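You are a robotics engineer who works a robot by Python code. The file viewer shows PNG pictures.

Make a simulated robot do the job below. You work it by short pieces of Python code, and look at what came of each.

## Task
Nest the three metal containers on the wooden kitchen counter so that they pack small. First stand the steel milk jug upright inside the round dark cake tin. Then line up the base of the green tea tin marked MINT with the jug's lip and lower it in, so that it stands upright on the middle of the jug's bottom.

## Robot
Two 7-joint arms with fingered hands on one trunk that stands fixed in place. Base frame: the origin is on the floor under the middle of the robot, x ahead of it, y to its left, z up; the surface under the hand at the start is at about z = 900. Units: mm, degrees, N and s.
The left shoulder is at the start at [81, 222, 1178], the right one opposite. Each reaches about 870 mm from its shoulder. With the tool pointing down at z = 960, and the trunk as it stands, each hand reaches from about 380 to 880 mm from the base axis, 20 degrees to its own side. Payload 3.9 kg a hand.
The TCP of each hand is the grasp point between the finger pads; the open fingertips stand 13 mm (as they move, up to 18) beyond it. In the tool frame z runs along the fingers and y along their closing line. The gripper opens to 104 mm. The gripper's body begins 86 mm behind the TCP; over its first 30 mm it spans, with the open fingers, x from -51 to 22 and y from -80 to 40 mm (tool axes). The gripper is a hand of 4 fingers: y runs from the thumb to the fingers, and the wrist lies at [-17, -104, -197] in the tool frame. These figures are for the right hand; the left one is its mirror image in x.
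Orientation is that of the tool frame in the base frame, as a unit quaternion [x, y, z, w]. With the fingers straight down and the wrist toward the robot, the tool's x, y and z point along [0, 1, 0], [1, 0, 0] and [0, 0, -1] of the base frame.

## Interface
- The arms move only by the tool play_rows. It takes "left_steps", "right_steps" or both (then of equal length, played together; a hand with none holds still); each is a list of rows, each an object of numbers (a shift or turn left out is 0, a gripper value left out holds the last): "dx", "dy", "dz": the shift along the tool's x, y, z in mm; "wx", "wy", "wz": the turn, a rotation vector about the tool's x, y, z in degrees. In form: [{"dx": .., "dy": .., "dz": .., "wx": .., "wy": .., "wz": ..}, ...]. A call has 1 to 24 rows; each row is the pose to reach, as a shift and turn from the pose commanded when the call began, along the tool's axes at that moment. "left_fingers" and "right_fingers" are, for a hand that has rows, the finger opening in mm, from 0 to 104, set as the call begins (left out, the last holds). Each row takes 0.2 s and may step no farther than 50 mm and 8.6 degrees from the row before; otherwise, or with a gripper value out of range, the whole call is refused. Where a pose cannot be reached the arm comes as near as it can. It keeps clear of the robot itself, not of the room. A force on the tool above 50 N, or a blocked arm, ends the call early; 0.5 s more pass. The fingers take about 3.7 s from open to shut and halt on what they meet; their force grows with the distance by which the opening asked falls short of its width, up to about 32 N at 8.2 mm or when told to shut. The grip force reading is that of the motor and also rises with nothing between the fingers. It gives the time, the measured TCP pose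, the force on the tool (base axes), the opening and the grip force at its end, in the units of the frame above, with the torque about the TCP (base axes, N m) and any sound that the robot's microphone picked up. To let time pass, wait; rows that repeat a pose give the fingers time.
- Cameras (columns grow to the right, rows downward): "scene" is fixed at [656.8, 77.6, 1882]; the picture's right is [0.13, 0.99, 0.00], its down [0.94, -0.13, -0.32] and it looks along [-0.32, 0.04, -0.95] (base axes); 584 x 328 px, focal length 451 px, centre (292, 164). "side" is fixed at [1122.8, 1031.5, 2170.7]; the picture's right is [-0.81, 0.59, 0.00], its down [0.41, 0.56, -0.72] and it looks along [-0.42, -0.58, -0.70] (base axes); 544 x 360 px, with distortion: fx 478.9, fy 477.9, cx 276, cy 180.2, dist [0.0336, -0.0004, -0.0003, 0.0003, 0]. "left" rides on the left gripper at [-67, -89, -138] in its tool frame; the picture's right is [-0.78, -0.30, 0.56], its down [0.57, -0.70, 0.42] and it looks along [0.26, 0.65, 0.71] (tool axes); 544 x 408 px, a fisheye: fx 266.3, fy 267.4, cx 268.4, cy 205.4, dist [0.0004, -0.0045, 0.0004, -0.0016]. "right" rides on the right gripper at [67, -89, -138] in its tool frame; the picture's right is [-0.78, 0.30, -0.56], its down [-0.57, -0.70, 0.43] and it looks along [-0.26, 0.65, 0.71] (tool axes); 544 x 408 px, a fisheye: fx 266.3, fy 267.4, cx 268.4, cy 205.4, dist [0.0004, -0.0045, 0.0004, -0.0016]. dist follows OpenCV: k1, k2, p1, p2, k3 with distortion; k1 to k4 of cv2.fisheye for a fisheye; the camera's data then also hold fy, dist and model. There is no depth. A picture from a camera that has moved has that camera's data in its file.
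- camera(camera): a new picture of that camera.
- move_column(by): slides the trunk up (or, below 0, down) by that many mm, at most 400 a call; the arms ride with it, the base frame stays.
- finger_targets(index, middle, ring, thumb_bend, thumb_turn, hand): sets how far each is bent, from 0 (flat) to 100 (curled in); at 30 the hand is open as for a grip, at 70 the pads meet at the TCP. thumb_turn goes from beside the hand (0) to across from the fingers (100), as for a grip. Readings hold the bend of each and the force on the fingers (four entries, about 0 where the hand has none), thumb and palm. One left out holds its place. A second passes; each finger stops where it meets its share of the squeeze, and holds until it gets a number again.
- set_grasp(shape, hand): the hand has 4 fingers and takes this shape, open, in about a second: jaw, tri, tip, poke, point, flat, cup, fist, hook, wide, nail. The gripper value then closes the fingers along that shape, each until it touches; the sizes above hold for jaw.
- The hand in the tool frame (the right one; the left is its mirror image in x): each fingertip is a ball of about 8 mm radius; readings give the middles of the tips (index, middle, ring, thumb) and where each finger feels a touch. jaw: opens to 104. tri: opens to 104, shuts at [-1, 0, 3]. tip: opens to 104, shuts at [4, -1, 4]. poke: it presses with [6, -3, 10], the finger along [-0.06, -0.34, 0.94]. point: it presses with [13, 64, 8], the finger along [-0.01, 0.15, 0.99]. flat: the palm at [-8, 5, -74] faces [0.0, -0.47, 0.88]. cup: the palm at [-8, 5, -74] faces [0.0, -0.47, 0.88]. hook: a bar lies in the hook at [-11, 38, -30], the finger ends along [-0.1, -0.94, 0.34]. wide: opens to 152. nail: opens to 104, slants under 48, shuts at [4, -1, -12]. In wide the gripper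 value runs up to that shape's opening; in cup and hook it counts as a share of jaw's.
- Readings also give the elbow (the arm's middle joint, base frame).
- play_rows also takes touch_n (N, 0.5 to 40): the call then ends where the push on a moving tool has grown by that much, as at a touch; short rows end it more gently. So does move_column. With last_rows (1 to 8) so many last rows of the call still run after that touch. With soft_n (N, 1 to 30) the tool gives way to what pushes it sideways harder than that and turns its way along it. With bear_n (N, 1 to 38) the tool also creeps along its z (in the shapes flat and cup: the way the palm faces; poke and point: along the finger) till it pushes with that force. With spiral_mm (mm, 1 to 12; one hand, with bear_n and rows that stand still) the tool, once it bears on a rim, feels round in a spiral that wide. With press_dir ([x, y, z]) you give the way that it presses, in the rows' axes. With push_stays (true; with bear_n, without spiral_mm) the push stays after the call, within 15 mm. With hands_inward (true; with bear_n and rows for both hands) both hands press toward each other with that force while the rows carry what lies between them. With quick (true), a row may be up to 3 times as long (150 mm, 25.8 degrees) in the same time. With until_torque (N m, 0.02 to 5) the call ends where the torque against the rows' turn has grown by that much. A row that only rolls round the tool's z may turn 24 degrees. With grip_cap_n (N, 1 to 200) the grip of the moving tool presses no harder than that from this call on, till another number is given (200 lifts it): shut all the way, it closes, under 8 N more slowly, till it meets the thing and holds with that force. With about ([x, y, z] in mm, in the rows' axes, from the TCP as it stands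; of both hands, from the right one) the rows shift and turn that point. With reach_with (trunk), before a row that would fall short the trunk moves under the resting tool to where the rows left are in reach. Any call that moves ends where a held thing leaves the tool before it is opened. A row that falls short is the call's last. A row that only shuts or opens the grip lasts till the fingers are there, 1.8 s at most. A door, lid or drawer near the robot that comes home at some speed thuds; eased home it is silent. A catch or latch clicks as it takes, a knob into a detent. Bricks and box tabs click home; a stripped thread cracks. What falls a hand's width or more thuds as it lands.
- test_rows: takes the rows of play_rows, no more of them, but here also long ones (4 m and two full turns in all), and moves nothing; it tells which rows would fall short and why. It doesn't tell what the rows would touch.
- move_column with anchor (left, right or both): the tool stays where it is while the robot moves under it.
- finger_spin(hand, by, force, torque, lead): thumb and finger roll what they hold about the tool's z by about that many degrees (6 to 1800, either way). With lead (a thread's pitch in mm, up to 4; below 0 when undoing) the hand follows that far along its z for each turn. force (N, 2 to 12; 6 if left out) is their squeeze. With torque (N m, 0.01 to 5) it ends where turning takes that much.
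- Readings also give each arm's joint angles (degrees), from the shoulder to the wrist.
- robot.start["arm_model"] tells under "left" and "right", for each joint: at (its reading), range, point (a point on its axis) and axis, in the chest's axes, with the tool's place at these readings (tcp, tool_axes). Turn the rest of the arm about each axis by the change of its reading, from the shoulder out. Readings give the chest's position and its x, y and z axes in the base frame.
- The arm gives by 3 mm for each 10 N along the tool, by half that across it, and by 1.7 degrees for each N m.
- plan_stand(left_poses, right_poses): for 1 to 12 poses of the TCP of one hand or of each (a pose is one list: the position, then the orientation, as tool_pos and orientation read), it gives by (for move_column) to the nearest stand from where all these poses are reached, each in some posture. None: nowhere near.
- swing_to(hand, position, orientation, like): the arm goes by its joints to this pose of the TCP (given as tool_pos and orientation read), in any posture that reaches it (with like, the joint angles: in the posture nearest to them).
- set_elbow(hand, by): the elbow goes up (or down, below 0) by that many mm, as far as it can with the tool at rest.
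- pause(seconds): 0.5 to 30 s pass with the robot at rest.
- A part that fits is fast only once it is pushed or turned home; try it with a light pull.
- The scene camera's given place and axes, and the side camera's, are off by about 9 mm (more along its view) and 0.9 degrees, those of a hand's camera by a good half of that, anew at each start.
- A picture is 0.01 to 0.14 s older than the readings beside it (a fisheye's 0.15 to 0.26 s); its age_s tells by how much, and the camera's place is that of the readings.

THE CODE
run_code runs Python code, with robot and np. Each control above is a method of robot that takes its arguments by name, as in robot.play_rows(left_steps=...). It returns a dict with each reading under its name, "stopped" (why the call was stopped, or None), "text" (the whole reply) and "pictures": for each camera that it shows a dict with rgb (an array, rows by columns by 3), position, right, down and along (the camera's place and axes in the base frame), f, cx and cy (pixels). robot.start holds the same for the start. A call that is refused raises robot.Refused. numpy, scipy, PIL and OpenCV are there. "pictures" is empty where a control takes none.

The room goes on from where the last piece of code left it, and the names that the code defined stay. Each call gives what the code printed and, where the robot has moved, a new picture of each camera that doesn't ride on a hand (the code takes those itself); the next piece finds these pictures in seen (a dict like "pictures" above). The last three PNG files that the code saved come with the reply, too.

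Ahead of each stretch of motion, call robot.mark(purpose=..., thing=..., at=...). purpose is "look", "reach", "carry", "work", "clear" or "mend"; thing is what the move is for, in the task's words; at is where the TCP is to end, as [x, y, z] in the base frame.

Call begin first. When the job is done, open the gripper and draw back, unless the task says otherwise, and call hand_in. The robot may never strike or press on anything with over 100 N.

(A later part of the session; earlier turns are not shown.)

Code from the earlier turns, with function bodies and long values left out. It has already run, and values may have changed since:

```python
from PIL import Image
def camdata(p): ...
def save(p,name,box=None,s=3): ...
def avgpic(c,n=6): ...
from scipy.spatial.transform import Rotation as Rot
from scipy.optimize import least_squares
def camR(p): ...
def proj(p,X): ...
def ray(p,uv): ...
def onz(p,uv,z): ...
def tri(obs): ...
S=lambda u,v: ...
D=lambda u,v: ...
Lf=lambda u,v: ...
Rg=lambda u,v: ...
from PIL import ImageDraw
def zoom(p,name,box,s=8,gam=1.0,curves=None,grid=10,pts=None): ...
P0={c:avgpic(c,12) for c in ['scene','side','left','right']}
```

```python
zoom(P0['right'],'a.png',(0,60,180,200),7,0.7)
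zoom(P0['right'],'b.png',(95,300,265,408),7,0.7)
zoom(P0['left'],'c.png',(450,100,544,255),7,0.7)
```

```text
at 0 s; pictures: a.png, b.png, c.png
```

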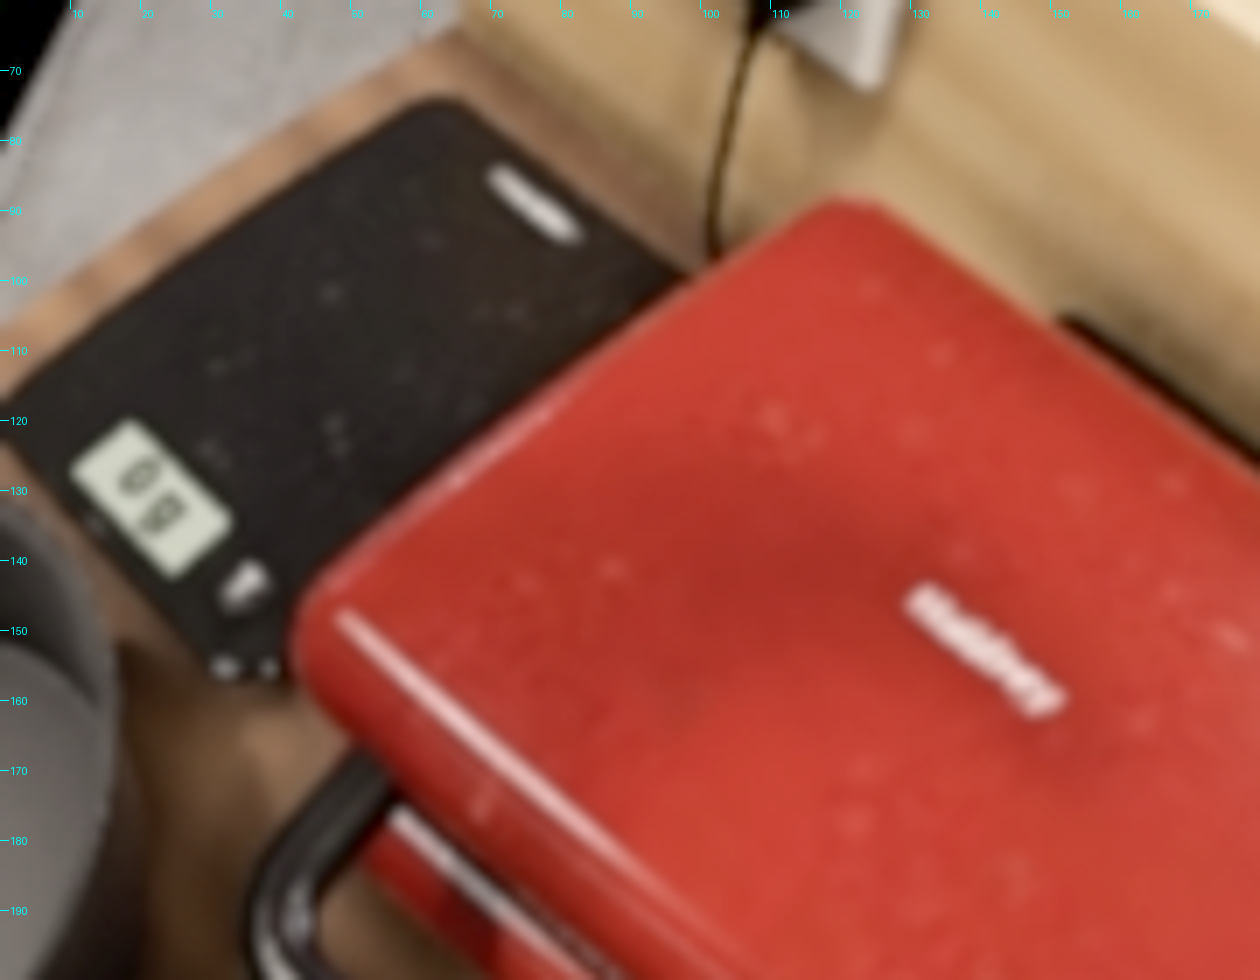

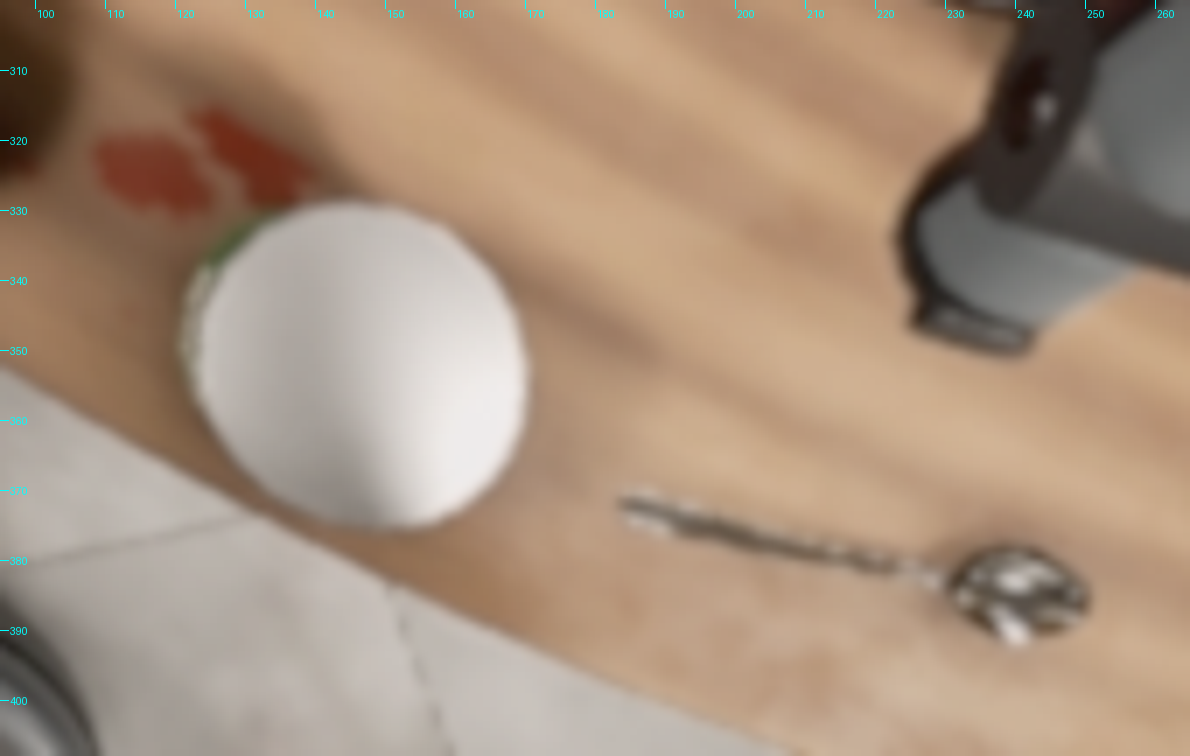

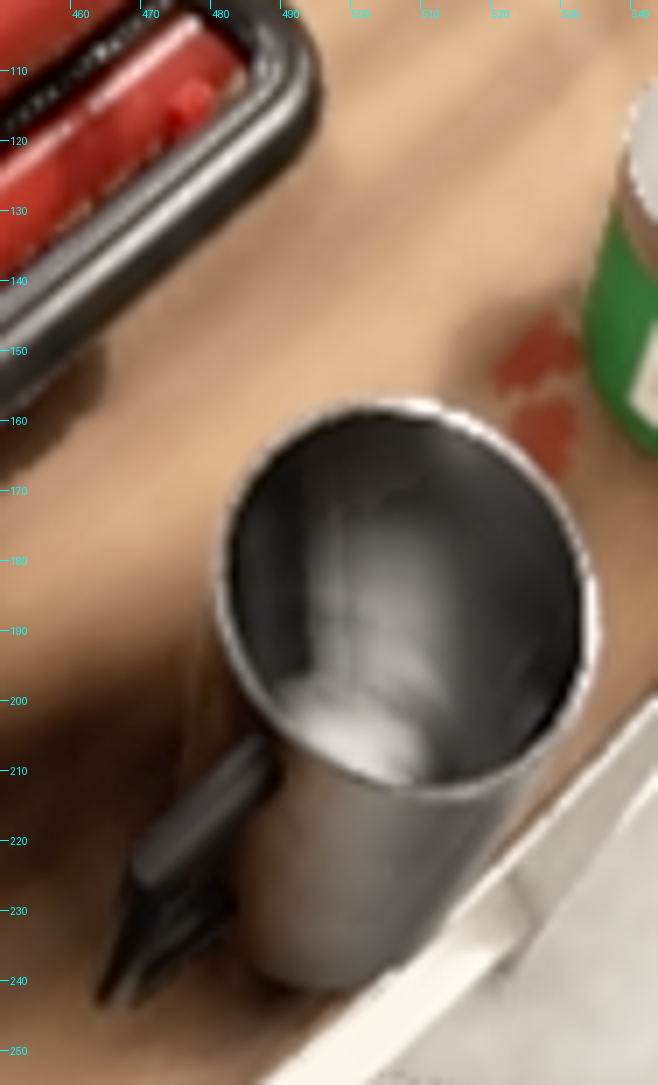

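```python
def Z(box,s,pts): return np.array([(box[0]+u/s,box[1]+v/s) for u,v in pts])
IM={'scene0':('scene',P0['scene']),'side0':('side',P0['side']),'left0':('left',P0['left']),'right0':('right',P0['right'])}
PO=[] # (name,img,uv,sigma)
def addp(img,box,s,d,sig=0.5):
    for k,v in d.items(): PO.append((k,img,Z(box,s,[v])[0],sig))
addp('scene0',(350,170),7,dict(A=(548,972),B=(755,944),C=(777,1036),D=(568,1066),fl1=(460,52)))
addp('side0',(190,215),7,dict(A=(521,498),B=(605,604),C=(556,637),D=(469,531),slogo=(180,790),rlogo=(38,87),corner=(1143,530)))
addp('left0',(250,140),5,dict(B=(247,480),C=(223,432),D=(356,340),slogo=(152,132),corner=(268,1128),fl1=(835,953)))
addp('right0',(0,60),7,dict(A=(173,580),B=(69,472),C=(130,418),D=(235,522),slogo=(535,204),rlogo=(985,651)))
addp('left0',(0,0),2,dict(rlogo=(779,162),estop=(995,729)),0.7)
addp('scene0',(160,160),4,dict(estop=(519,54)));addp('right0',(0,230),6,dict(estop=(232,911)))
addp('scene0',(170,190),8,dict(stain=(537,548)));addp('side0',(215,155),13,dict(stain=(342,538)));addp('right0',(95,300),7,dict(stain=(155,172)));addp('left0',(450,100),7,dict(stain=(542,438)),1.0)
CO=[]
def addc(n,img,box,s,pts,sig=0.5): CO.append((n,img,Z(box,s,pts),sig))
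addc('jrim','scene0',(265,195),13,[(370,153),(520,200),(612,300),(645,420),(612,560),(520,650),(370,692),(230,655),(125,550),(98,420),(125,290),(230,195)])
addc('jrim','right0',(0,245),13,[(450,160),(660,235),(770,375),(815,540),(790,700),(720,840),(600,922),(320,875),(220,775),(153,570),(158,440),(200,310),(340,183)])
addc('jrim','left0',(450,100),7,[(410,404),(490,435),(560,505),(593,610),(575,705),(510,772),(420,793),(330,768),(260,705),(220,580),(240,490),(310,420)])
addc('jrim','side0',(215,155),13,[(690,378),(838,490),(690,600),(530,492)])
addc('ttop','scene0',(170,190),8,[(270,332),(118,480),(160,585),(260,628),(370,575),(415,470),(380,385),(165,378)])
addc('ttop','right0',(95,300),7,[(350,200),(460,240),(528,380),(490,485),(390,533),(270,495),(198,350),(245,245)])
addc('ttop','side0',(215,155),13,[(270,127),(140,220),(260,312),(388,220)])
addc('tbot','side0',(215,155),13,[(300,485),(200,455),(380,445)])
addc('tbot','scene0',(170,190),8,[(320,652),(400,615),(450,520)])
addc('tbot','left0',(450,100),7,[(585,330),(610,405),(655,455)])
addc('tbot','right0',(95,300),7,[(235,225),(205,262),(183,335)])
addc('jbot','scene0',(265,195),13,[(380,790),(250,760),(520,740),(590,650)])
addc('jbot','left0',(450,100),7,[(330,992),(260,965),(400,970)],1)
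addc('jbot','side0',(215,155),13,[(690,880),(580,850)],1)
addc('crim','scene0',(350,170),7,[(460,106),(680,185),(857,490),(800,690),(530,842),(122,430),(200,228)])
addc('crim','side0',(190,215),7,[(780,91),(1020,290),(790,479),(545,280)])
addc('crim','left0',(250,140),5,[(560,342),(780,430),(868,640),(800,890),(520,1039),(280,950),(193,720),(290,470)],0.8)
addc('cbot','scene0',(350,170),7,[(400,190),(748,520),(660,735),(500,805),(250,705),(145,430)],0.8)
addc('cbot','left0',(250,140),5,[(610,440),(400,520),(305,720),(380,930),(550,1010)],1)
addc('cbot','side0',(190,215),7,[(770,193),(640,235),(900,230)],0.8)
CAMS=['scene','side','left','right']
def corr(p,e):
    q=dict(p); R=camR(p); q['position']=np.array(p['position'])+e[:3]@R
    R2=Rot.from_rotvec(np.radians(e[3:])).as_matrix().T@R
    q['right'],q['down'],q['along']=R2; return q
def circ(c,n=90,a0=0,a1=360):
    t=np.radians(np.linspace(a0,a1,n)); return np.stack([c[0]+c[3]*np.cos(t),c[1]+c[3]*np.sin(t),np.full(n,c[2])],1)
def circres(p,c,uv):
    X=onz(p,uv,c[2]); a=np.arctan2(X[:,1]-c[1],X[:,0]-c[0])
    f=lambda a:proj(p,np.stack([c[0]+c[3]*np.cos(a),c[1]+c[3]*np.sin(a),np.full(len(a),c[2])],1))
    for i in range(2):
        q=f(a); t=(f(a+1e-3)-q)/1e-3; a=a+np.clip(((uv-q)*t).sum(1)/(t*t).sum(1),-.3,.3)
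    q=f(a); t=f(a+1e-3)-q; t/=np.linalg.norm(t,axis=1)[:,None]
    return (uv-q)[:,0]*t[:,1]-(uv-q)[:,1]*t[:,0]
G=dict(zs=905.,jx=492.,jy=92.,jz=1010.,jr=40.,jrb=41.,tx=507.,ty=-81.,tz=975.,tr=36.,trb=36.,cx=531.,cy=345.,cz=975.,cr=106.,czb=908.,crb=100.)
CD=dict(jrim=('jx','jy','jz','jr'),jbot=('jx','jy','zs','jrb'),ttop=('tx','ty','tz','tr'),tbot=('tx','ty','zs','trb'),crim=('cx','cy','cz','cr'),cbot=('cx','cy','czb','crb'))
E={c:np.zeros(6) for c in CAMS}; PT={}
EXTRA=[lambda G,PT,E:[(G['zs']-900)/6,(PT['stain'][2]-G['zs'])/.3,(PT['corner'][2]-G['zs'])/1,PT['fl1'][2]/2]]
def BA(verbose=True):
    global G,E,PT
    names=sorted({k for k,*_ in PO})
    for n in names:
        if n not in PT: PT[n]=tri([(corr(IM[i][1],E[IM[i][0]]),uv) for k,i,uv,s in PO if k==n])[0]
    gk=list(G)
    x0=np.concatenate([E[c] for c in CAMS]+[[G[k] for k in gk]]+[PT[n] for n in names])
    def un(x):
        e={c:x[6*i:6*i+6] for i,c in enumerate(CAMS)}; g=dict(zip(gk,x[24:24+len(gk)])); o=24+len(gk)
        return e,g,{n:x[o+3*i:o+3*i+3] for i,n in enumerate(names)}
    def res(x,det=False):
        e,g,pt=un(x); cp={i:corr(p,e[c]) for i,(c,p) in IM.items()}; r=[]
        for c in CAMS:
            k=1 if c in('scene','side') else .55
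            r.append(e[c]/(k*np.array([5,5,8,.52,.52,.52])))
        for k,i,uv,s in PO:
            d=proj(cp[i],pt[k])[0]-uv; r.append(d/s)
            if det and np.abs(d).max()>0.9: print(' pt',k,i,d)
        for n,i,uv,s in CO:
            d=circres(cp[i],[g[k] for k in CD[n]],uv); r.append(d/s)
            if det: print(' c',n,i,len(d),'mean %.2f rms %.2f'%(d.mean(),d.std()))
        for f in EXTRA: r.append(np.array(f(g,pt,e)))
        return np.concatenate(r)
    s=least_squares(res,x0,loss='soft_l1',f_scale=2,x_scale='jac')
    E,G,PT=un(s.x); sd=np.sqrt(np.diag(np.linalg.pinv(s.jac.T@s.jac)))
    if verbose: res(s.x,True)
    for i,c in enumerate(CAMS): print(c,E[c],'+-',sd[6*i:6*i+6])
    print({k:'%.1f+-%.1f'%(G[k],sd[24+i]) for i,k in enumerate(gk)})
BA(); print(PT)
```

```text
pt fl1 scene0 [-38.4    1.02]
 pt fl1 left0 [-1.23 68.16]
 pt estop left0 [-0.32 -1.14]
 pt stain left0 [ 0.27 -1.08]
 c jrim scene0 12 mean -0.12 rms 0.25
 c jrim right0 13 mean -0.04 rms 0.23
 c jrim left0 12 mean 0.10 rms 0.31
 c jrim side0 4 mean 0.17 rms 0.18
 c ttop scene0 8 mean 0.18 rms 0.24
 c ttop right0 8 mean -0.18 rms 0.17
 c ttop side0 4 mean 0.23 rms 0.52
 c tbot side0 3 mean 0.31 rms 0.30
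 c tbot scene0 3 mean 0.12 rms 0.22
 c tbot left0 3 mean 0.10 rms 0.37
 c tbot right0 3 mean -0.34 rms 0.39
 c jbot scene0 4 mean -0.04 rms 0.35
 c jbot left0 3 mean 0.21 rms 0.42
 c jbot side0 2 mean -0.01 rms 0.12
 c crim scene0 7 mean 0.14 rms 0.39
 c crim side0 4 mean 0.06 rms 0.16
 c crim left0 8 mean -0.29 rms 0.45
 c cbot scene0 6 mean 0.29 rms 0.80
 c cbot left0 5 mean -0.85 rms 1.12
 c cbot side0 3 mean 0.78 rms 0.02
scene [ 2.1  -1.9  -3.14 -0.59 -0.69  0.49] +- [3.21 3.48 3.85 0.21 0.21 0.21]
side [-3.54 -0.64 -8.43 -0.37 -0.45 -0.15] +- [4.84 4.42 7.72 0.17 0.19 0.25]
left [ 1.73 -2.12  4.93 -0.21 -0.28  0.49] +- [2.22 2.34 2.99 0.21 0.2  0.21]
right [-2.17  1.16 -6.96  0.05 -0.16 -0.32] +- [2.41 2.14 3.14 0.2  0.21 0.2 ]
{'zs': '897.0+-3.9', 'jx': '495.6+-2.9', 'jy': '92.2+-2.4', 'jz': '1005.6+-3.4', 'jr': '41.1+-0.3', 'jrb': '41.7+-0.6', 'tx': '508.8+-3.1', 'ty': '-94.0+-3.0', 'tz': '969.9+-4.3', 'tr': '37.3+-0.4', 'trb': '36.2+-0.7', 'cx': '542.0+-3.0', 'cy': '344.1+-2.6', 'cz': '968.8+-3.6', 'cr': '105.8+-0.7', 'czb': '912.9+-4.5', 'crb': '93.4+-1.0'}
{'A': array([683.38, 342.23, 913.96]), 'B': array([684.06, 405.4 , 914.86]), 'C': array([710.16, 405.83, 914.78]), 'D': array([710.21, 342.17, 914.22]), 'corner': array([461.85, 504.42, 896.69]), 'estop': array([131.5 , 122.55, 192.75]), 'fl1': array([151.22, 497.62,   0.36]), 'rlogo': array([ 772.93,   92.12, 1015.72]), 'slogo': array([874.65, 373.98, 914.7 ]), 'stain': array([526.28, -36.  , 896.96])}
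at 0 s; pictures: none, as the robot has not moved
```

```python
PO[:]=[o for o in PO if o[0]!='fl1']; PT.pop('fl1')
CO[:]=[o for o in CO if o[0]!='cbot']
addc('cbot','scene0',(350,170),7,[(400,190),(748,520),(660,735),(600,255),(700,370)],0.8)
addc('cbot','left0',(250,140),5,[(610,440),(400,520),(305,720),(380,930),(550,1010)],1)
addc('cbot','side0',(190,215),7,[(770,193),(640,235),(900,230)],0.8)
EXTRA[0]=lambda G,PT,E:[(G['zs']-900)/6,(PT['stain'][2]-G['zs'])/.3,(PT['corner'][2]-G['zs'])/1]
BA(False)
ST=robot.start
def pose(h,st=None):
    st=st or ST; return np.array(st[h+'_tool_pos'],float),Rot.from_quat(st[h+'_orientation'])
R0=Rot.from_matrix(np.array([[0,1,0],[1,0,0],[0,0,-1]]).T)
def down(yaw): return Rot.from_euler('z',yaw,degrees=True)*R0
def row(p0,r0,p,r):
    d=r0.inv().apply(np.array(p,float)-p0); w=np.degrees((r0.inv()*r).as_rotvec())
    return dict(zip(['dx','dy','dz','wx','wy','wz'],map(float,np.r_[d,w])))
def test(h,L):
    p0,r0=pose(h); r=robot.test_rows(**{h+'_steps':[row(p0,r0,p,q) for p,q in L]}); return r['text']
for yaw in [0,-15,-30]:
    print('L',yaw,test('left',[([496,92,1080],down(yaw)),([496,92,985],down(yaw)),([496,92,1090],down(yaw)),([542,344,1090],down(yaw)),([542,344,990],down(yaw))]))
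for y1,y2 in [(0,30),(15,45),(20,60),(30,75)]:
    print('R',y1,y2,test('right',[([509,-94,1040],down(y1)),([509,-94,960],down(y1)),([509,-94,1100],down(y1)),([542,344,1100],down(y2)),([542,344,1015],down(y2))]))
```

```text
scene [-4.13  3.09 -1.9  -0.23 -0.22  0.35] +- [3.04 3.35 3.56 0.2  0.19 0.2 ]
side [-3.37 -1.04 -2.09 -0.34 -0.43 -0.2 ] +- [4.78 4.41 6.81 0.17 0.18 0.25]
left [-0.03  0.12  3.91  0.04 -0.31  0.17] +- [2.09 2.16 2.89 0.2  0.2  0.18]
right [-1.72  0.74 -6.65  0.1  -0.47 -0.13] +- [2.29 2.07 3.05 0.2  0.22 0.18]
{'zs': '902.2+-3.7', 'jx': '495.7+-2.7', 'jy': '93.8+-2.3', 'jz': '1008.9+-3.2', 'jr': '40.9+-0.3', 'jrb': '41.4+-0.6', 'tx': '508.9+-2.9', 'ty': '-90.7+-2.8', 'tz': '974.1+-4.2', 'tr': '36.9+-0.4', 'trb': '36.1+-0.7', 'cx': '541.6+-2.9', 'cy': '344.2+-2.4', 'cz': '973.2+-3.4', 'cr': '105.3+-0.6', 'czb': '908.1+-4.9', 'crb': '96.6+-1.4'}
L 0 every row is in reach
left fingertips at the last pose, as now bent (base frame): [[601.0, 332.0, 988.0], [602.0, 355.0, 987.0], [602.0, 379.0, 991.0], [482.0, 344.0, 990.0]]
L -15 every row is in reach
left fingertips at the last pose, as now bent (base frame): [[595.0, 317.0, 988.0], [602.0, 339.0, 987.0], [609.0, 362.0, 991.0], [484.0, 359.0, 990.0]]
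L -30 every row is in reach
left fingertips at the last pose, as now bent (base frame): [[587.0, 304.0, 988.0], [599.0, 323.0, 987.0], [611.0, 344.0, 991.0], [490.0, 374.0, 990.0]]
R 0 30 right hand would fall short: row 4, 5 (row 4: the arm would meet the robot's body; short by 19.0 mm and 1.0 degrees; no clear posture reaches the last pose from here; it does with the tool turned by [13.0, 8.0, 0.0] degrees about the base axes; with reach_with the robot looks for a place from which the rows are in reach)
right fingertips at the last pose, as now bent (base frame): [[586.0, 385.0, 1012.0], [598.0, 366.0, 1011.0], [609.0, 344.0, 1015.0], [489.0, 315.0, 1014.0]]
R 15 45 right hand would fall short: row 4 (row 4: the arm would meet the robot's body; short by 8.0 mm and 1.0 degrees; another posture of the arm reaches the last pose; with reach_with the robot looks for a place from which the rows are in reach)
right fingertips at the last pose, as now bent (base frame): [[574.0, 395.0, 1012.0], [591.0, 380.0, 1011.0], [607.0, 362.0, 1015.0], [498.0, 303.0, 1014.0]]
R 20 60 right hand would fall short: row 4 (row 4: the arm would meet the robot's body; short by 8.0 mm and 1.0 degrees; another posture of the arm reaches the last pose; with reach_with the robot looks for a place from which the rows are in reach)
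right fingertips at the last pose, as now bent (base frame): [[560.0, 402.0, 1012.0], [580.0, 392.0, 1011.0], [600.0, 379.0, 1015.0], [511.0, 293.0, 1014.0]]
R 30 75 right hand would fall short: row 4, 5 (row 4: the arm would meet the robot's body; short by 16.0 mm and 2.0 degrees; no clear posture reaches the last pose from here; it does with the tool turned by [14.0, -4.0, 0.0] degrees about the base axes; with reach_with the robot looks for a place from which the rows are in reach)
right fingertips at the last pose, as now bent (base frame): [[544.0, 405.0, 1012.0], [567.0, 400.0, 1011.0], [590.0, 393.0, 1015.0], [525.0, 287.0, 1014.0]]
at 0 s; pictures: scene, side
```

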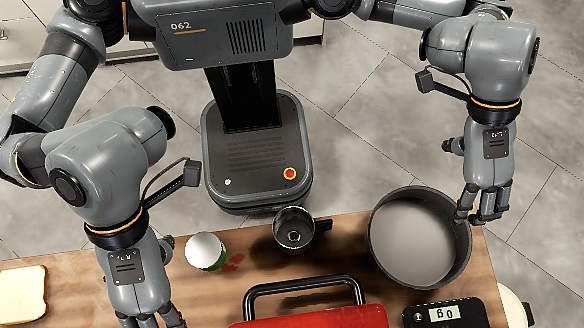

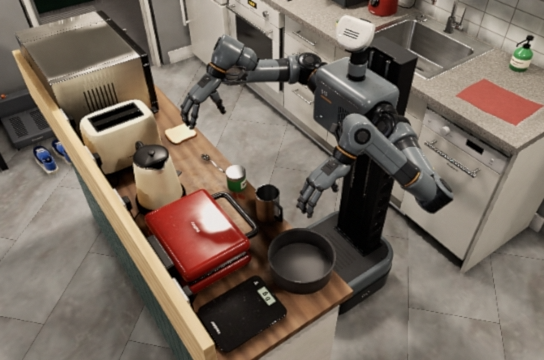

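```python
def test2(LL,LR):
    pl,rl=pose('left'); pr,rr=pose('right')
    return robot.test_rows(left_steps=[row(pl,rl,p,q) for p,q in LL],right_steps=[row(pr,rr,p,q) for p,q in LR])['text'].split('\n')[0]
for y1,y2 in [(0,15),(0,30),(15,45),(20,60)]:
    print('R',y1,y2,test2([([450,580,1130],down(0))]*5,[([509,-91,1040],down(y1)),([509,-91,960],down(y1)),([509,-91,1100],down(y1)),([542,344,1100],down(y2)),([542,344,1015],down(y2))]))
for y1,y2 in [(0,0),(-20,0),(-30,-30)]:
    print('L',y1,y2,test('left',[([520,250,1060],down(y1)),([509,-91,1040],down(y1)),([509,-91,960],down(y1)),([509,-50,1060],down(y1)),([542,344,1100],down(y2)),([542,344,1015],down(y2))]).split('\n')[0])
cp={i:corr(p,E[c]) for i,(c,p) in IM.items()}
print('grill handle',tri([(cp['scene0'],S(372,522)),(cp['side0'],D(205,320)),(cp['right0'],Rg(770,225)),(cp['left0'],Lf(425,130))]))
print('grill handle',tri([(cp['scene0'],S(762,482)),(cp['side0'],D(392,540)),(cp['left0'],(250+810/5,140+180/5))]))
print('jug handle top outer',tri([(cp['scene0'],(265+865/13,195+350/13)),(cp['side0'],(215+865/13,155+695/13)),(cp['left0'],(450+138/7,100+875/7)),(cp['right0'],(15/13,245+135/13))]))
```

```text
R 0 15 right hand would fall short: row 4, 5 (row 4: the arm would meet the robot's body; short by 38.0 mm and 1.0 degrees; no clear posture reaches the last pose from here; it does with the tool turned by [14.0, 4.0, 0.0] degrees about the base axes; with reach_with the robot looks for a place from which the rows are in reach)
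R 0 30 right hand would fall short: row 4, 5 (row 4: the arm would meet the robot's body; short by 19.0 mm and 1.0 degrees; no clear posture reaches the last pose from here; it does with the tool turned by [13.0, 8.0, 0.0] degrees about the base axes; with reach_with the robot looks for a place from which the rows are in reach)
R 15 45 right hand would fall short: row 4 (row 4: the arm would meet the robot's body; short by 8.0 mm and 1.0 degrees; another posture of the arm reaches the last pose; with reach_with the robot looks for a place from which the rows are in reach)
R 20 60 right hand would fall short: row 4 (row 4: the arm would meet the robot's body; short by 8.0 mm and 1.0 degrees; another posture of the arm reaches the last pose; with reach_with the robot looks for a place from which the rows are in reach)
L 0 0 every row is in reach
L -20 0 every row is in reach
L -30 -30 every row is in reach
grill handle (array([605.97,  -1.13, 990.89]), [4.4, 4.3, 1.6, 3.0])
grill handle (array([609.47, 188.43, 986.23]), [0.6, 0.8, 1.2])
jug handle top outer (array([493.  , 171.39, 997.38]), [1.0, 0.3, 0.8, 0.7])
at 0 s; pictures: scene, side
```

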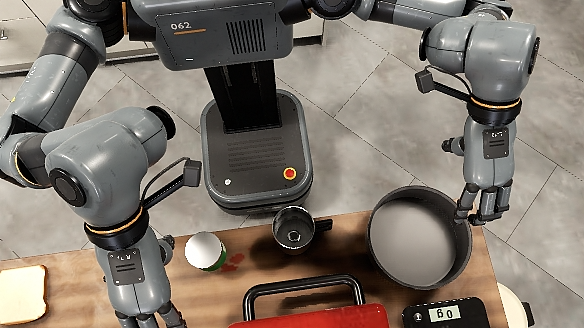

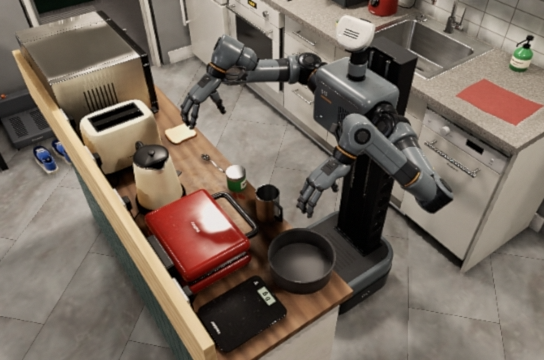

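```python
pl,rl=pose('left')
def onx_tool(p,uv,x,pl,rl):
    d=rl.inv().apply(ray(p,uv)); o=rl.inv().apply(np.array(p['position'])-pl); t=(x-o[0])/d[:,0]; return o+d*t[:,None]
p=cp['left0']
for x in (-10,-14): print(x,onx_tool(p,[(503/2,588/2),(579/2,656/2),(598/2,722/2)],x,pl,rl))
tips=np.array(ST['left_fingertips'])
def ballc(p,c,r):
    d=c-np.array(p['position']); d/=np.linalg.norm(d); a=np.cross(d,[0,0,1.]); a/=np.linalg.norm(a); b=np.cross(d,a); t=np.linspace(0,6.283,40)
    return proj(p,c+r*(np.cos(t)[:,None]*a+np.sin(t)[:,None]*b))
W=pl+rl.apply(tips)
zoom(p,'a.png',(150,130,330,380),4,0.6,[ballc(p,w,8) for w in W])
zoom(cp['side0'],'b.png',(285,145,360,225),12,0.6,[ballc(cp['side0'],w,8) for w in W])
pr,rr=pose('right'); WR=pr+rr.apply(np.array(ST['right_fingertips']))
zoom(cp['side0'],'c.png',(170,60,245,140),12,0.6,[ballc(cp['side0'],w,8) for w in WR])
```

```text
-10 [[-10.   -39.84 -48.29]
 [-10.   -54.02 -25.59]
 [-10.   -70.83 -28.17]]
-14 [[-14.   -43.18 -54.66]
 [-14.   -56.33 -33.59]
 [-14.   -71.93 -35.98]]
at 0 s; pictures: a.png, b.png, c.png
```

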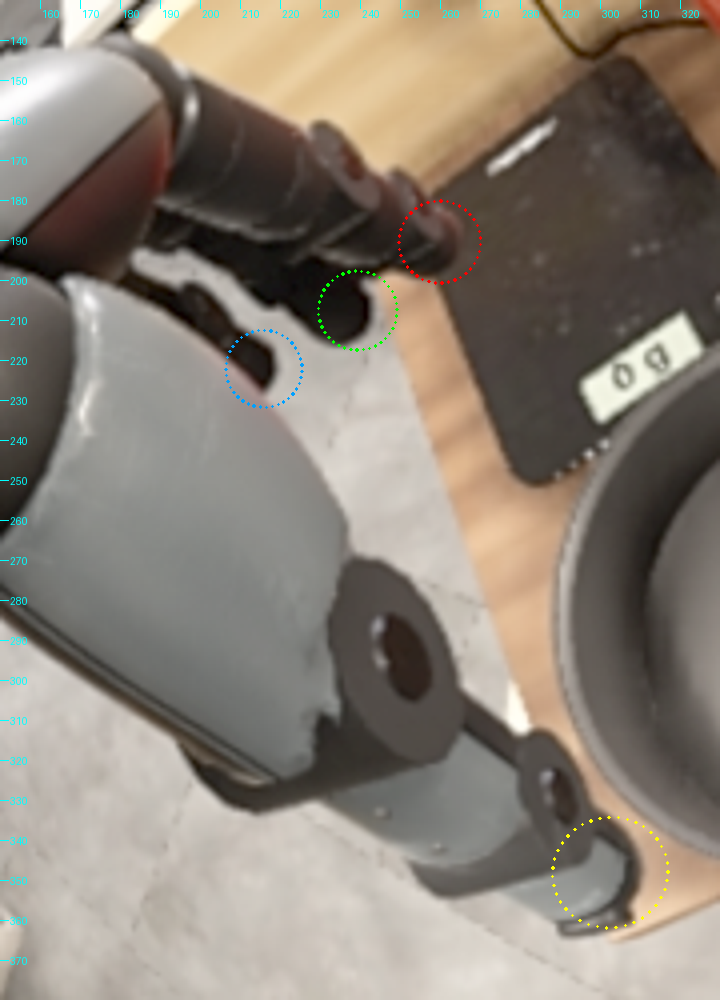

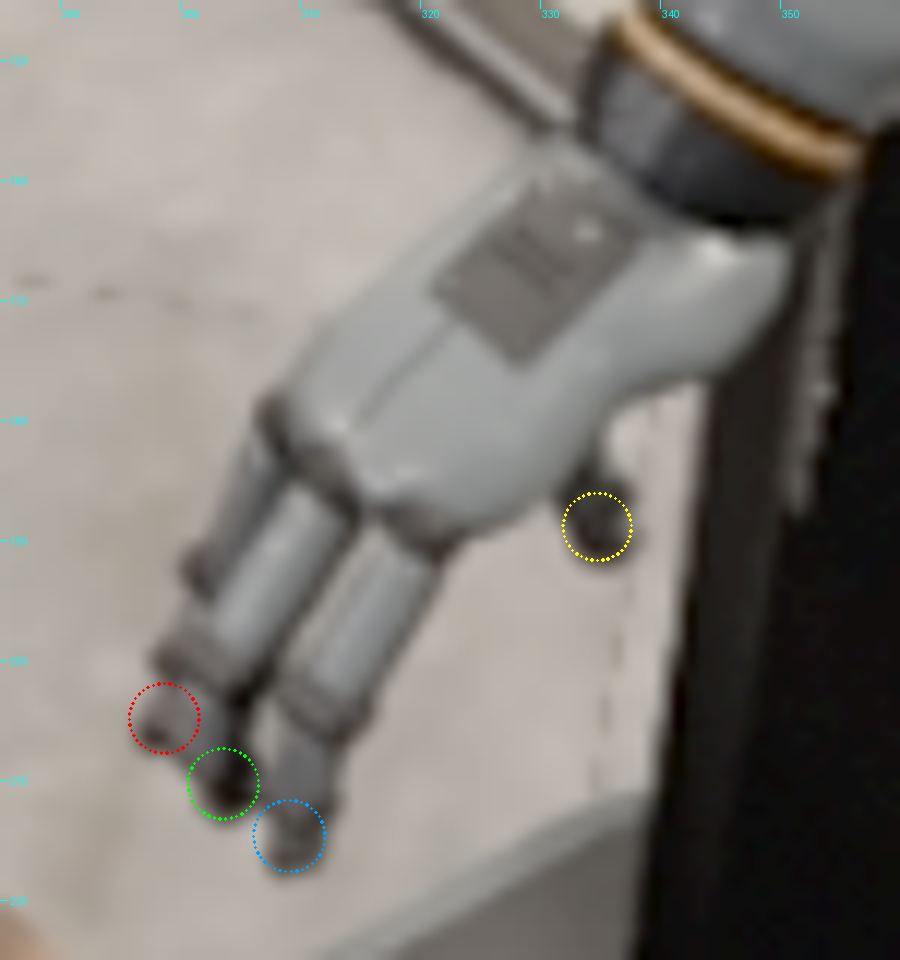

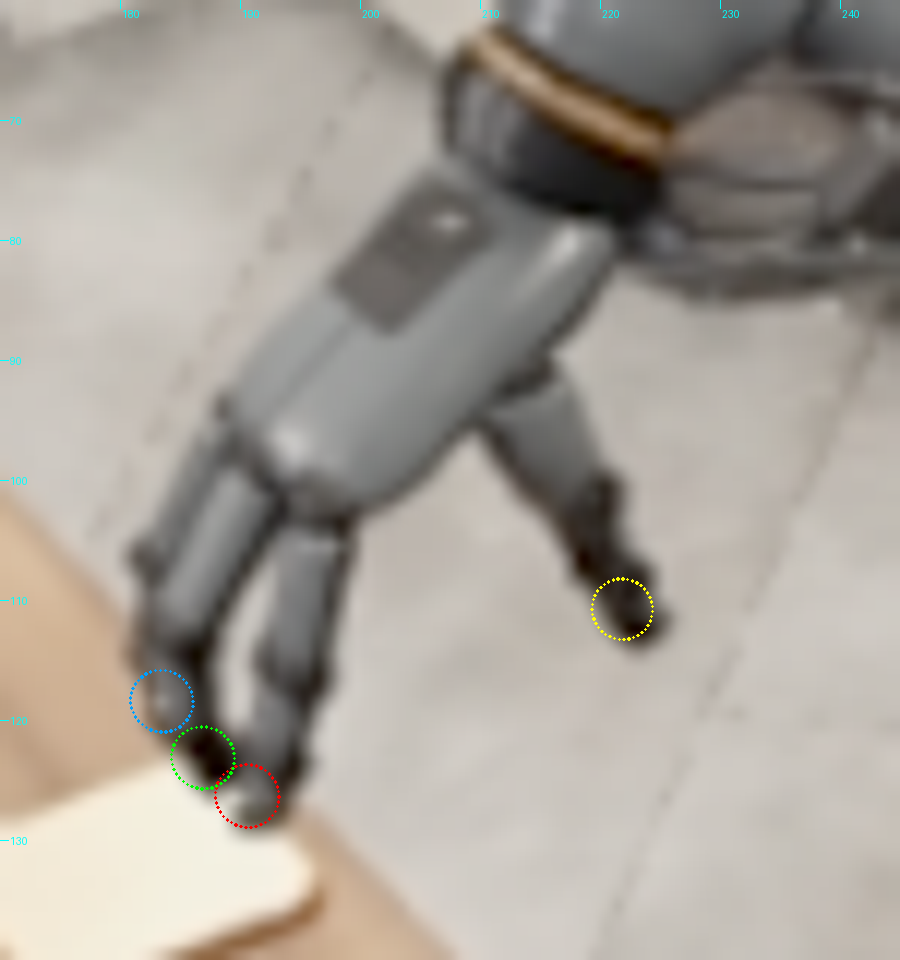

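```python
from scipy.interpolate import splprep,splev
def show(r,h='left'):
    print('stopped',r['stopped'],'t',r['time_s'])
    for k in ['tool_pos','orientation','wrist_force','wrist_torque','grip_width','gripper_force','bend','finger forces','fingertips','joint angles']:
        print(' ',k,r.get(h+'_'+k))
    for l in r['text'].split('\n'):
        if not l.startswith(('right_','time_s','chest','trunk')) and not any(l.startswith(h+'_'+k) for k in ['tool_pos','orientation','wrist_force:','wrist_torque:','grip_width','gripper_force','bend','finger forces','fingertips','joint angles','elbow']): print(' |',l)
def bez(P,n=400):
    from math import comb
    P=np.array(P,float); m=len(P)-1; t=np.linspace(0,1,n)[:,None]
    return sum(comb(m,i)*t**i*(1-t)**(m-i)*P[i] for i in range(m+1))
def timed(C,n):
    s=np.r_[0,np.cumsum(np.linalg.norm(np.diff(C,axis=0),axis=1))]; t=np.arange(1,n+1)/n; u=(1-np.cos(np.pi*t))/2
    return np.stack([np.interp(u*s[-1],s,C[:,i]) for i in range(3)],1),u
def mkrows(C,rend,n,h='left'):
    p0,r0=pose(h); Q,u=timed(C,n); w=(r0.inv()*rend).as_rotvec() if rend is not None else np.zeros(3)
    return [row(p0,r0,q,r0*Rot.from_rotvec(w*k)) for q,k in zip(Q,u)]
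def play(rows,h='left',**kw):
    global ST
    r=robot.play_rows(**{h+'_steps':rows},**kw); ST=r; show(r,h); return r
robot.mark(purpose='reach',thing='steel milk jug',at=[496,94,997])
ST=robot.set_grasp(shape='tri',hand='left'); show(ST)
p0,r0=pose('left'); T=np.array([496,94,1050.])
r=play(mkrows(bez([p0,[496,130,1150],T+[0,0,40],T]),down(0),12))
P1={c:avgpic(c,6) for c in ['left','scene','side']}
p=corr(P1['left'],E['left'])
cs=lambda p,names,n=60:[proj(p,circ([G[k] for k in CD[m]],n)) for m in names]
zoom(p,'a.png',(0,0,544,408),2.4,0.7,cs(p,['jrim','ttop','tbot']),grid=50)
```

```text
stopped None t 0.9
  tool_pos [496.8, 348.2, 1203.5]
  orientation [0.707, 0.707, 0.0, -0.001]
  wrist_force [-0.5, 0.4, -0.3]
  wrist_torque [0.02, -0.02, -0.02]
  grip_width 103.8
  gripper_force 0.1
  bend [30.0, 30.0, 92.0, 30.0, 98.0]
  finger forces [0.1, 0.0, 0.0, 0.0, 0.0, 0.0]
  fingertips [[-11.6, 59.4, 2.5], [11.2, 59.9, 4.1], [29.9, -8.0, -49.3], [0.2, -60.6, 1.3]]
  joint angles [31.2, 76.7, 12.2, 122.5, 78.5, -103.0, 37.2]
 | left_shape: tri
stopped None t 3.7
  tool_pos [497.2, 94.6, 1051.1]
  orientation [0.707, 0.707, 0.0, -0.001]
  wrist_force [0.0, 0.1, 0.5]
  wrist_torque [0.02, -0.04, 0.01]
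  grip_width 103.7
  gripper_force 0.1
  bend [30.0, 30.0, 95.0, 30.0, 98.0]
  finger forces [0.0, 0.0, 0.0, 0.0, 0.1, 0.1]
  fingertips [[-11.6, 59.4, 2.5], [11.2, 59.9, 4.1], [30.5, -7.2, -53.6], [0.2, -60.6, 1.3]]
  joint angles [55.0, 59.2, -44.6, 137.6, 50.7, -98.6, 77.1]
 | left_shape: tri
 | left joints allow a turn about the tool's z of: [240.0, -90.0]
at 4 s; pictures: scene, side, a.png
```

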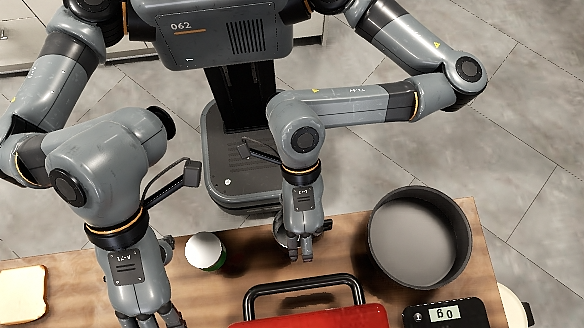

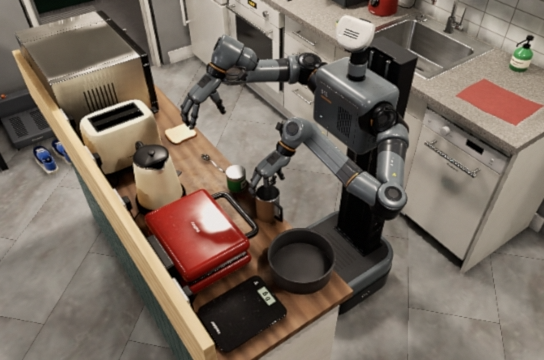

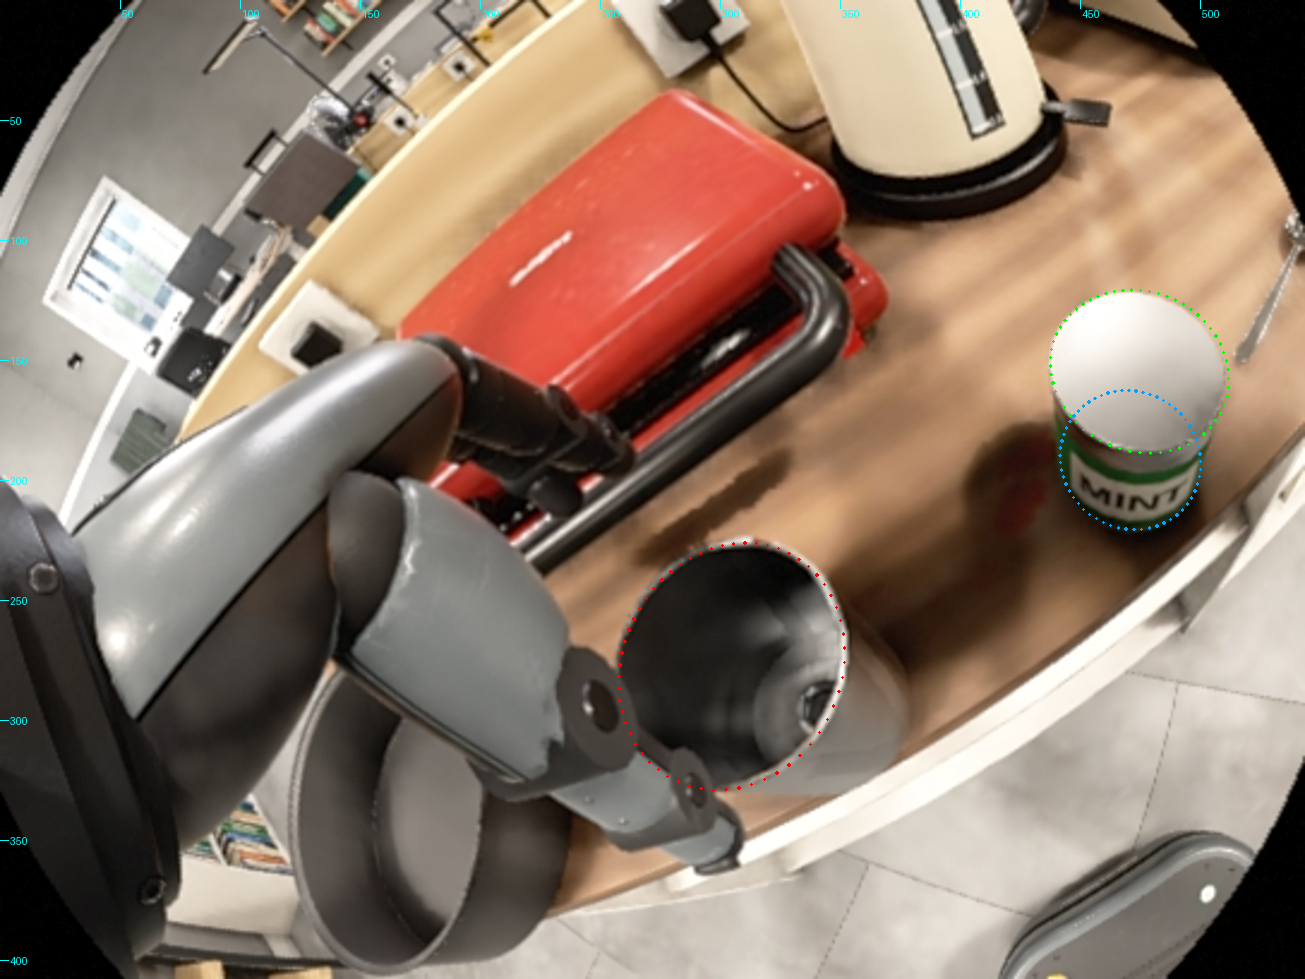

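```python
zoom(p,'a.png',(245,210,390,345),8,0.6)
zoom(p,'b.png',(425,110,525,230),9,0.7)
```

```text
at 4 s; pictures: a.png, b.png
```

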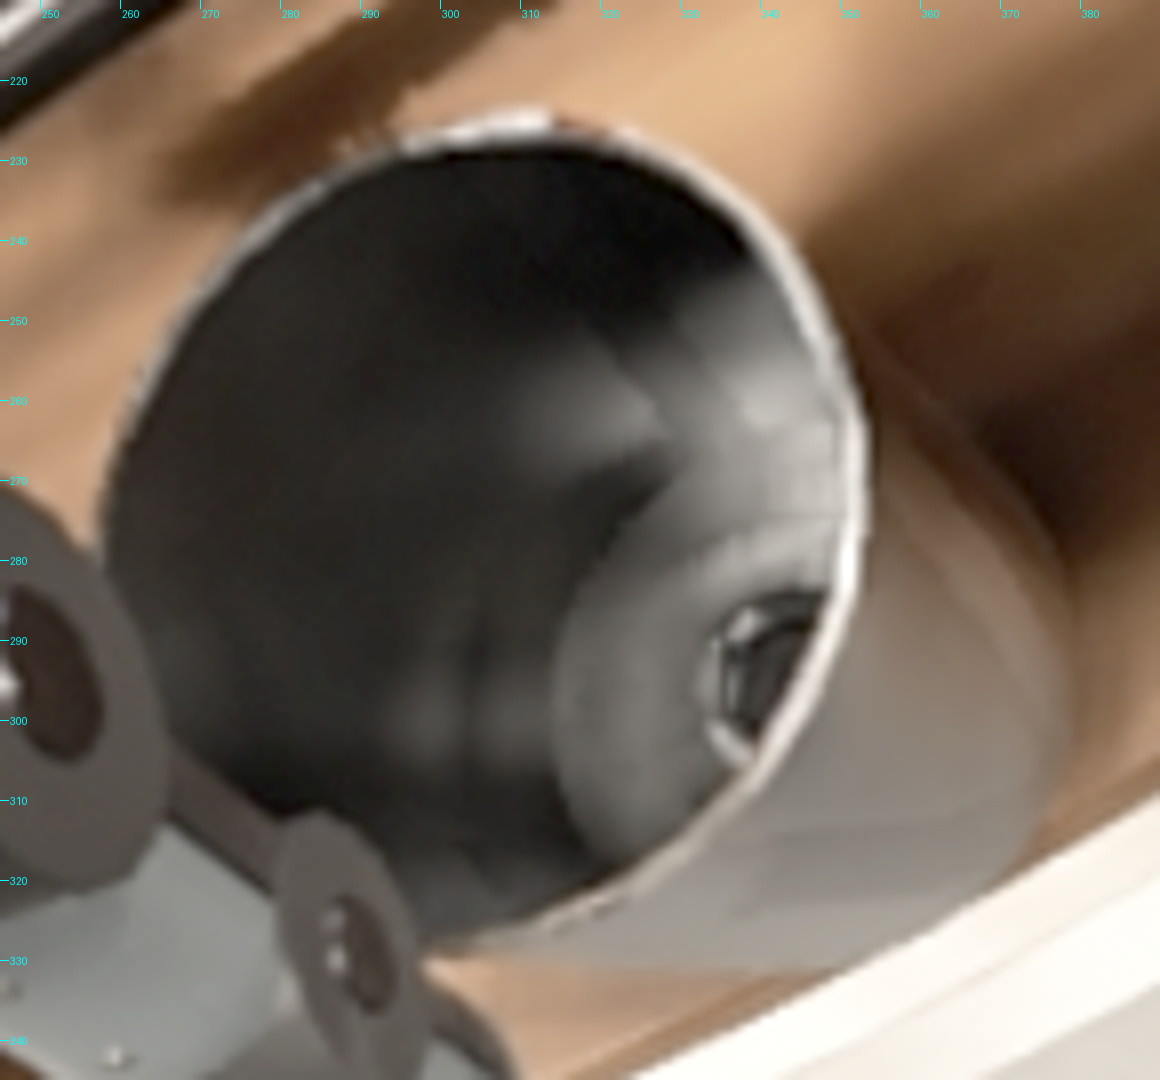

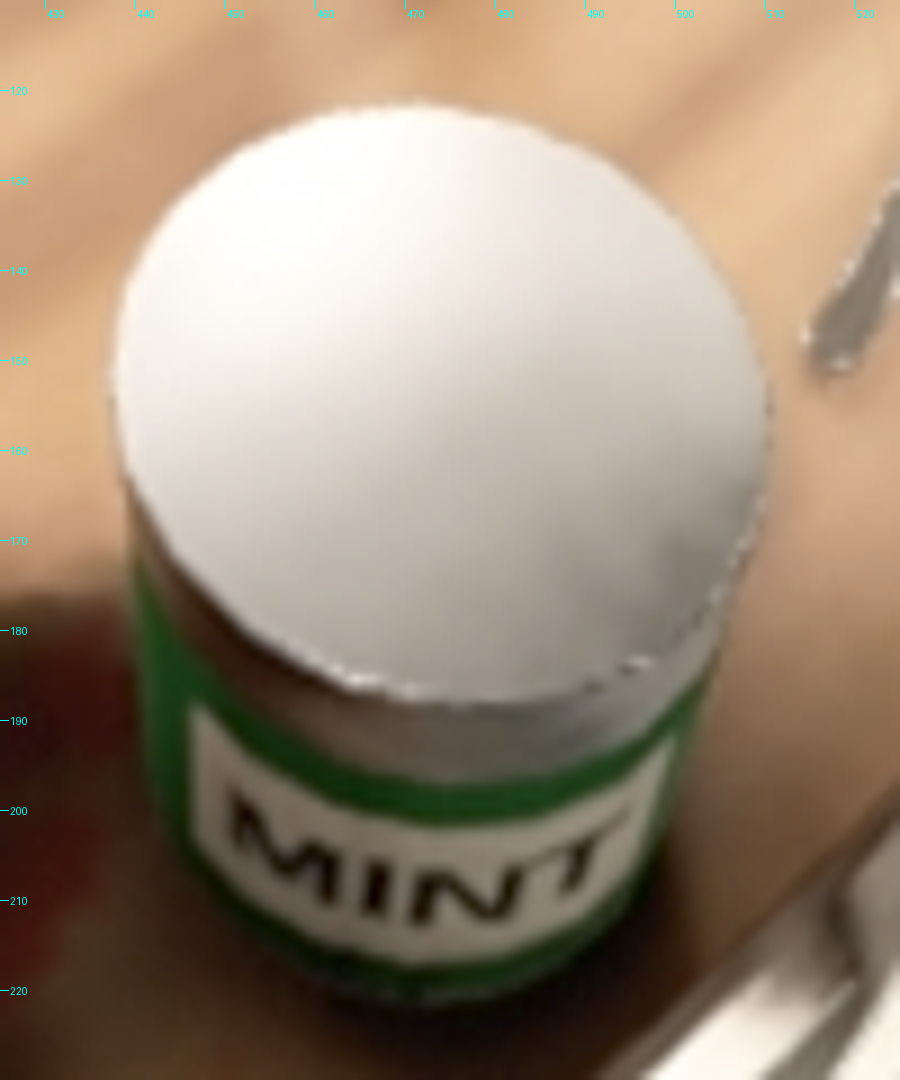

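```python
IM['left1']=('left',P1['left'])
addc('jrim','left1',(245,210),8,[(520,122),(620,138),(700,177),(770,243),(822,345),(855,450),(848,570),(810,685),(760,775),(680,850),(560,917),(420,142),(310,192),(245,242),(180,322),(140,392)],0.4)
addc('jbot','left1',(245,210),8,[(1076,660),(1060,770),(1010,865),(920,935)],0.6)
addc('ttop','left1',(425,110),9,[(420,103),(300,122),(190,187),(125,295),(113,380),(135,490),(230,608),(350,682),(470,703),(640,663),(720,585),(770,420),(735,295),(640,180),(530,125)],0.4)
addc('tbot','left1',(425,110),9,[(420,1003),(290,968),(540,980),(635,895)],0.6)
G.update(jzb=905.,jri=39.,wz=910.,wr=11.,lz=960.)
CD.update(jin=('jx','jy','jzb','jri'),whisk=('jx','jy','wz','wr'),lid=('tx','ty','lz','tr'))
addc('jin','left1',(245,210),8,[(550,690),(570,600),(565,790),(600,845)],0.8)
addc('jin','right0',(0,245),13,[(415,650),(470,480),(620,400),(450,810)],0.8)
addc('jin','scene0',(265,195),13,[(380,312),(230,370),(160,500),(540,375)],0.8)
addc('whisk','left1',(245,210),8,[(708,680),(742,622),(735,750)],0.8)
addc('whisk','right0',(0,245),13,[(640,577),(735,670),(570,665),(585,720),(630,748),(725,720)],0.5)
addc('whisk','scene0',(265,195),13,[(372,473),(310,525),(448,535),(385,592),(435,580)],0.5)
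addc('lid','left1',(425,110),9,[(450,783),(300,745),(600,750),(190,635)],0.5)
addp('left1',(0,0),2.4,dict(rlogo=(541,258)),0.7)
addp('left1',(0,0),2.4,dict(led=(1208,893)),0.7); addp('scene0',(160,160),4,dict(led=(271,88)),0.5)
BA()
```

```text
c jrim scene0 12 mean -0.01 rms 0.23
 c jrim right0 13 mean 0.07 rms 0.23
 c jrim left0 12 mean 0.05 rms 0.32
 c jrim side0 4 mean 0.23 rms 0.33
 c ttop scene0 8 mean -0.07 rms 0.24
 c ttop right0 8 mean -0.42 rms 0.18
 c ttop side0 4 mean 0.10 rms 0.48
 c tbot side0 3 mean 0.32 rms 0.34
 c tbot scene0 3 mean 0.35 rms 0.11
 c tbot left0 3 mean 0.68 rms 0.21
 c tbot right0 3 mean -0.24 rms 0.35
 c jbot scene0 4 mean -0.30 rms 0.15
 c jbot left0 3 mean -0.40 rms 0.41
 c jbot side0 2 mean -0.34 rms 0.06
 c crim scene0 7 mean -0.00 rms 0.37
 c crim side0 4 mean 0.10 rms 0.17
 c crim left0 8 mean -0.09 rms 0.44
 c cbot scene0 5 mean 0.14 rms 0.45
 c cbot left0 5 mean -0.32 rms 0.58
 c cbot side0 3 mean 0.22 rms 0.20
 c jrim left1 16 mean -0.04 rms 0.38
 c jbot left1 4 mean 0.35 rms 0.41
 c ttop left1 15 mean 0.09 rms 0.19
 c tbot left1 4 mean -0.44 rms 0.16
 c jin left1 4 mean 0.03 rms 0.32
 c jin right0 4 mean 0.28 rms 0.32
 c jin scene0 4 mean -0.47 rms 0.60
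 c whisk left1 3 mean -0.24 rms 0.50
 c whisk right0 6 mean -0.09 rms 0.26
 c whisk scene0 5 mean 0.34 rms 0.63
 c lid left1 4 mean 0.13 rms 0.56
scene [-4.5   4.5  -0.06 -0.16 -0.19  0.2 ] +- [2.77 3.24 2.59 0.17 0.15 0.14]
side [-3.27 -1.9   2.76 -0.35 -0.43 -0.32] +- [4.7  4.39 4.86 0.17 0.17 0.21]
left [-0.77  0.67  3.72  0.07 -0.3   0.01] +- [2.   2.02 2.77 0.16 0.1  0.06]
right [-1.41  0.66 -5.23  0.16 -0.73 -0.08] +- [2.02 1.96 2.85 0.13 0.18 0.14]
{'zs': '904.3+-2.8', 'jx': '496.0+-2.5', 'jy': '94.3+-2.0', 'jz': '1009.8+-2.5', 'jr': '41.0+-0.1', 'jrb': '40.5+-0.4', 'tx': '509.3+-2.5', 'ty': '-89.4+-2.1', 'tz': '974.9+-2.6', 'tr': '36.4+-0.2', 'trb': '36.7+-0.5', 'cx': '541.0+-2.7', 'cy': '344.1+-2.1', 'cz': '974.8+-2.8', 'cr': '104.9+-0.4', 'czb': '910.1+-4.4', 'crb': '96.2+-1.4', 'jzb': '907.1+-4.0', 'jri': '36.4+-1.1', 'wz': '906.3+-3.0', 'wr': '12.0+-0.3', 'lz': '959.2+-2.7'}
at 4 s; pictures: none, as the robot has not moved
```

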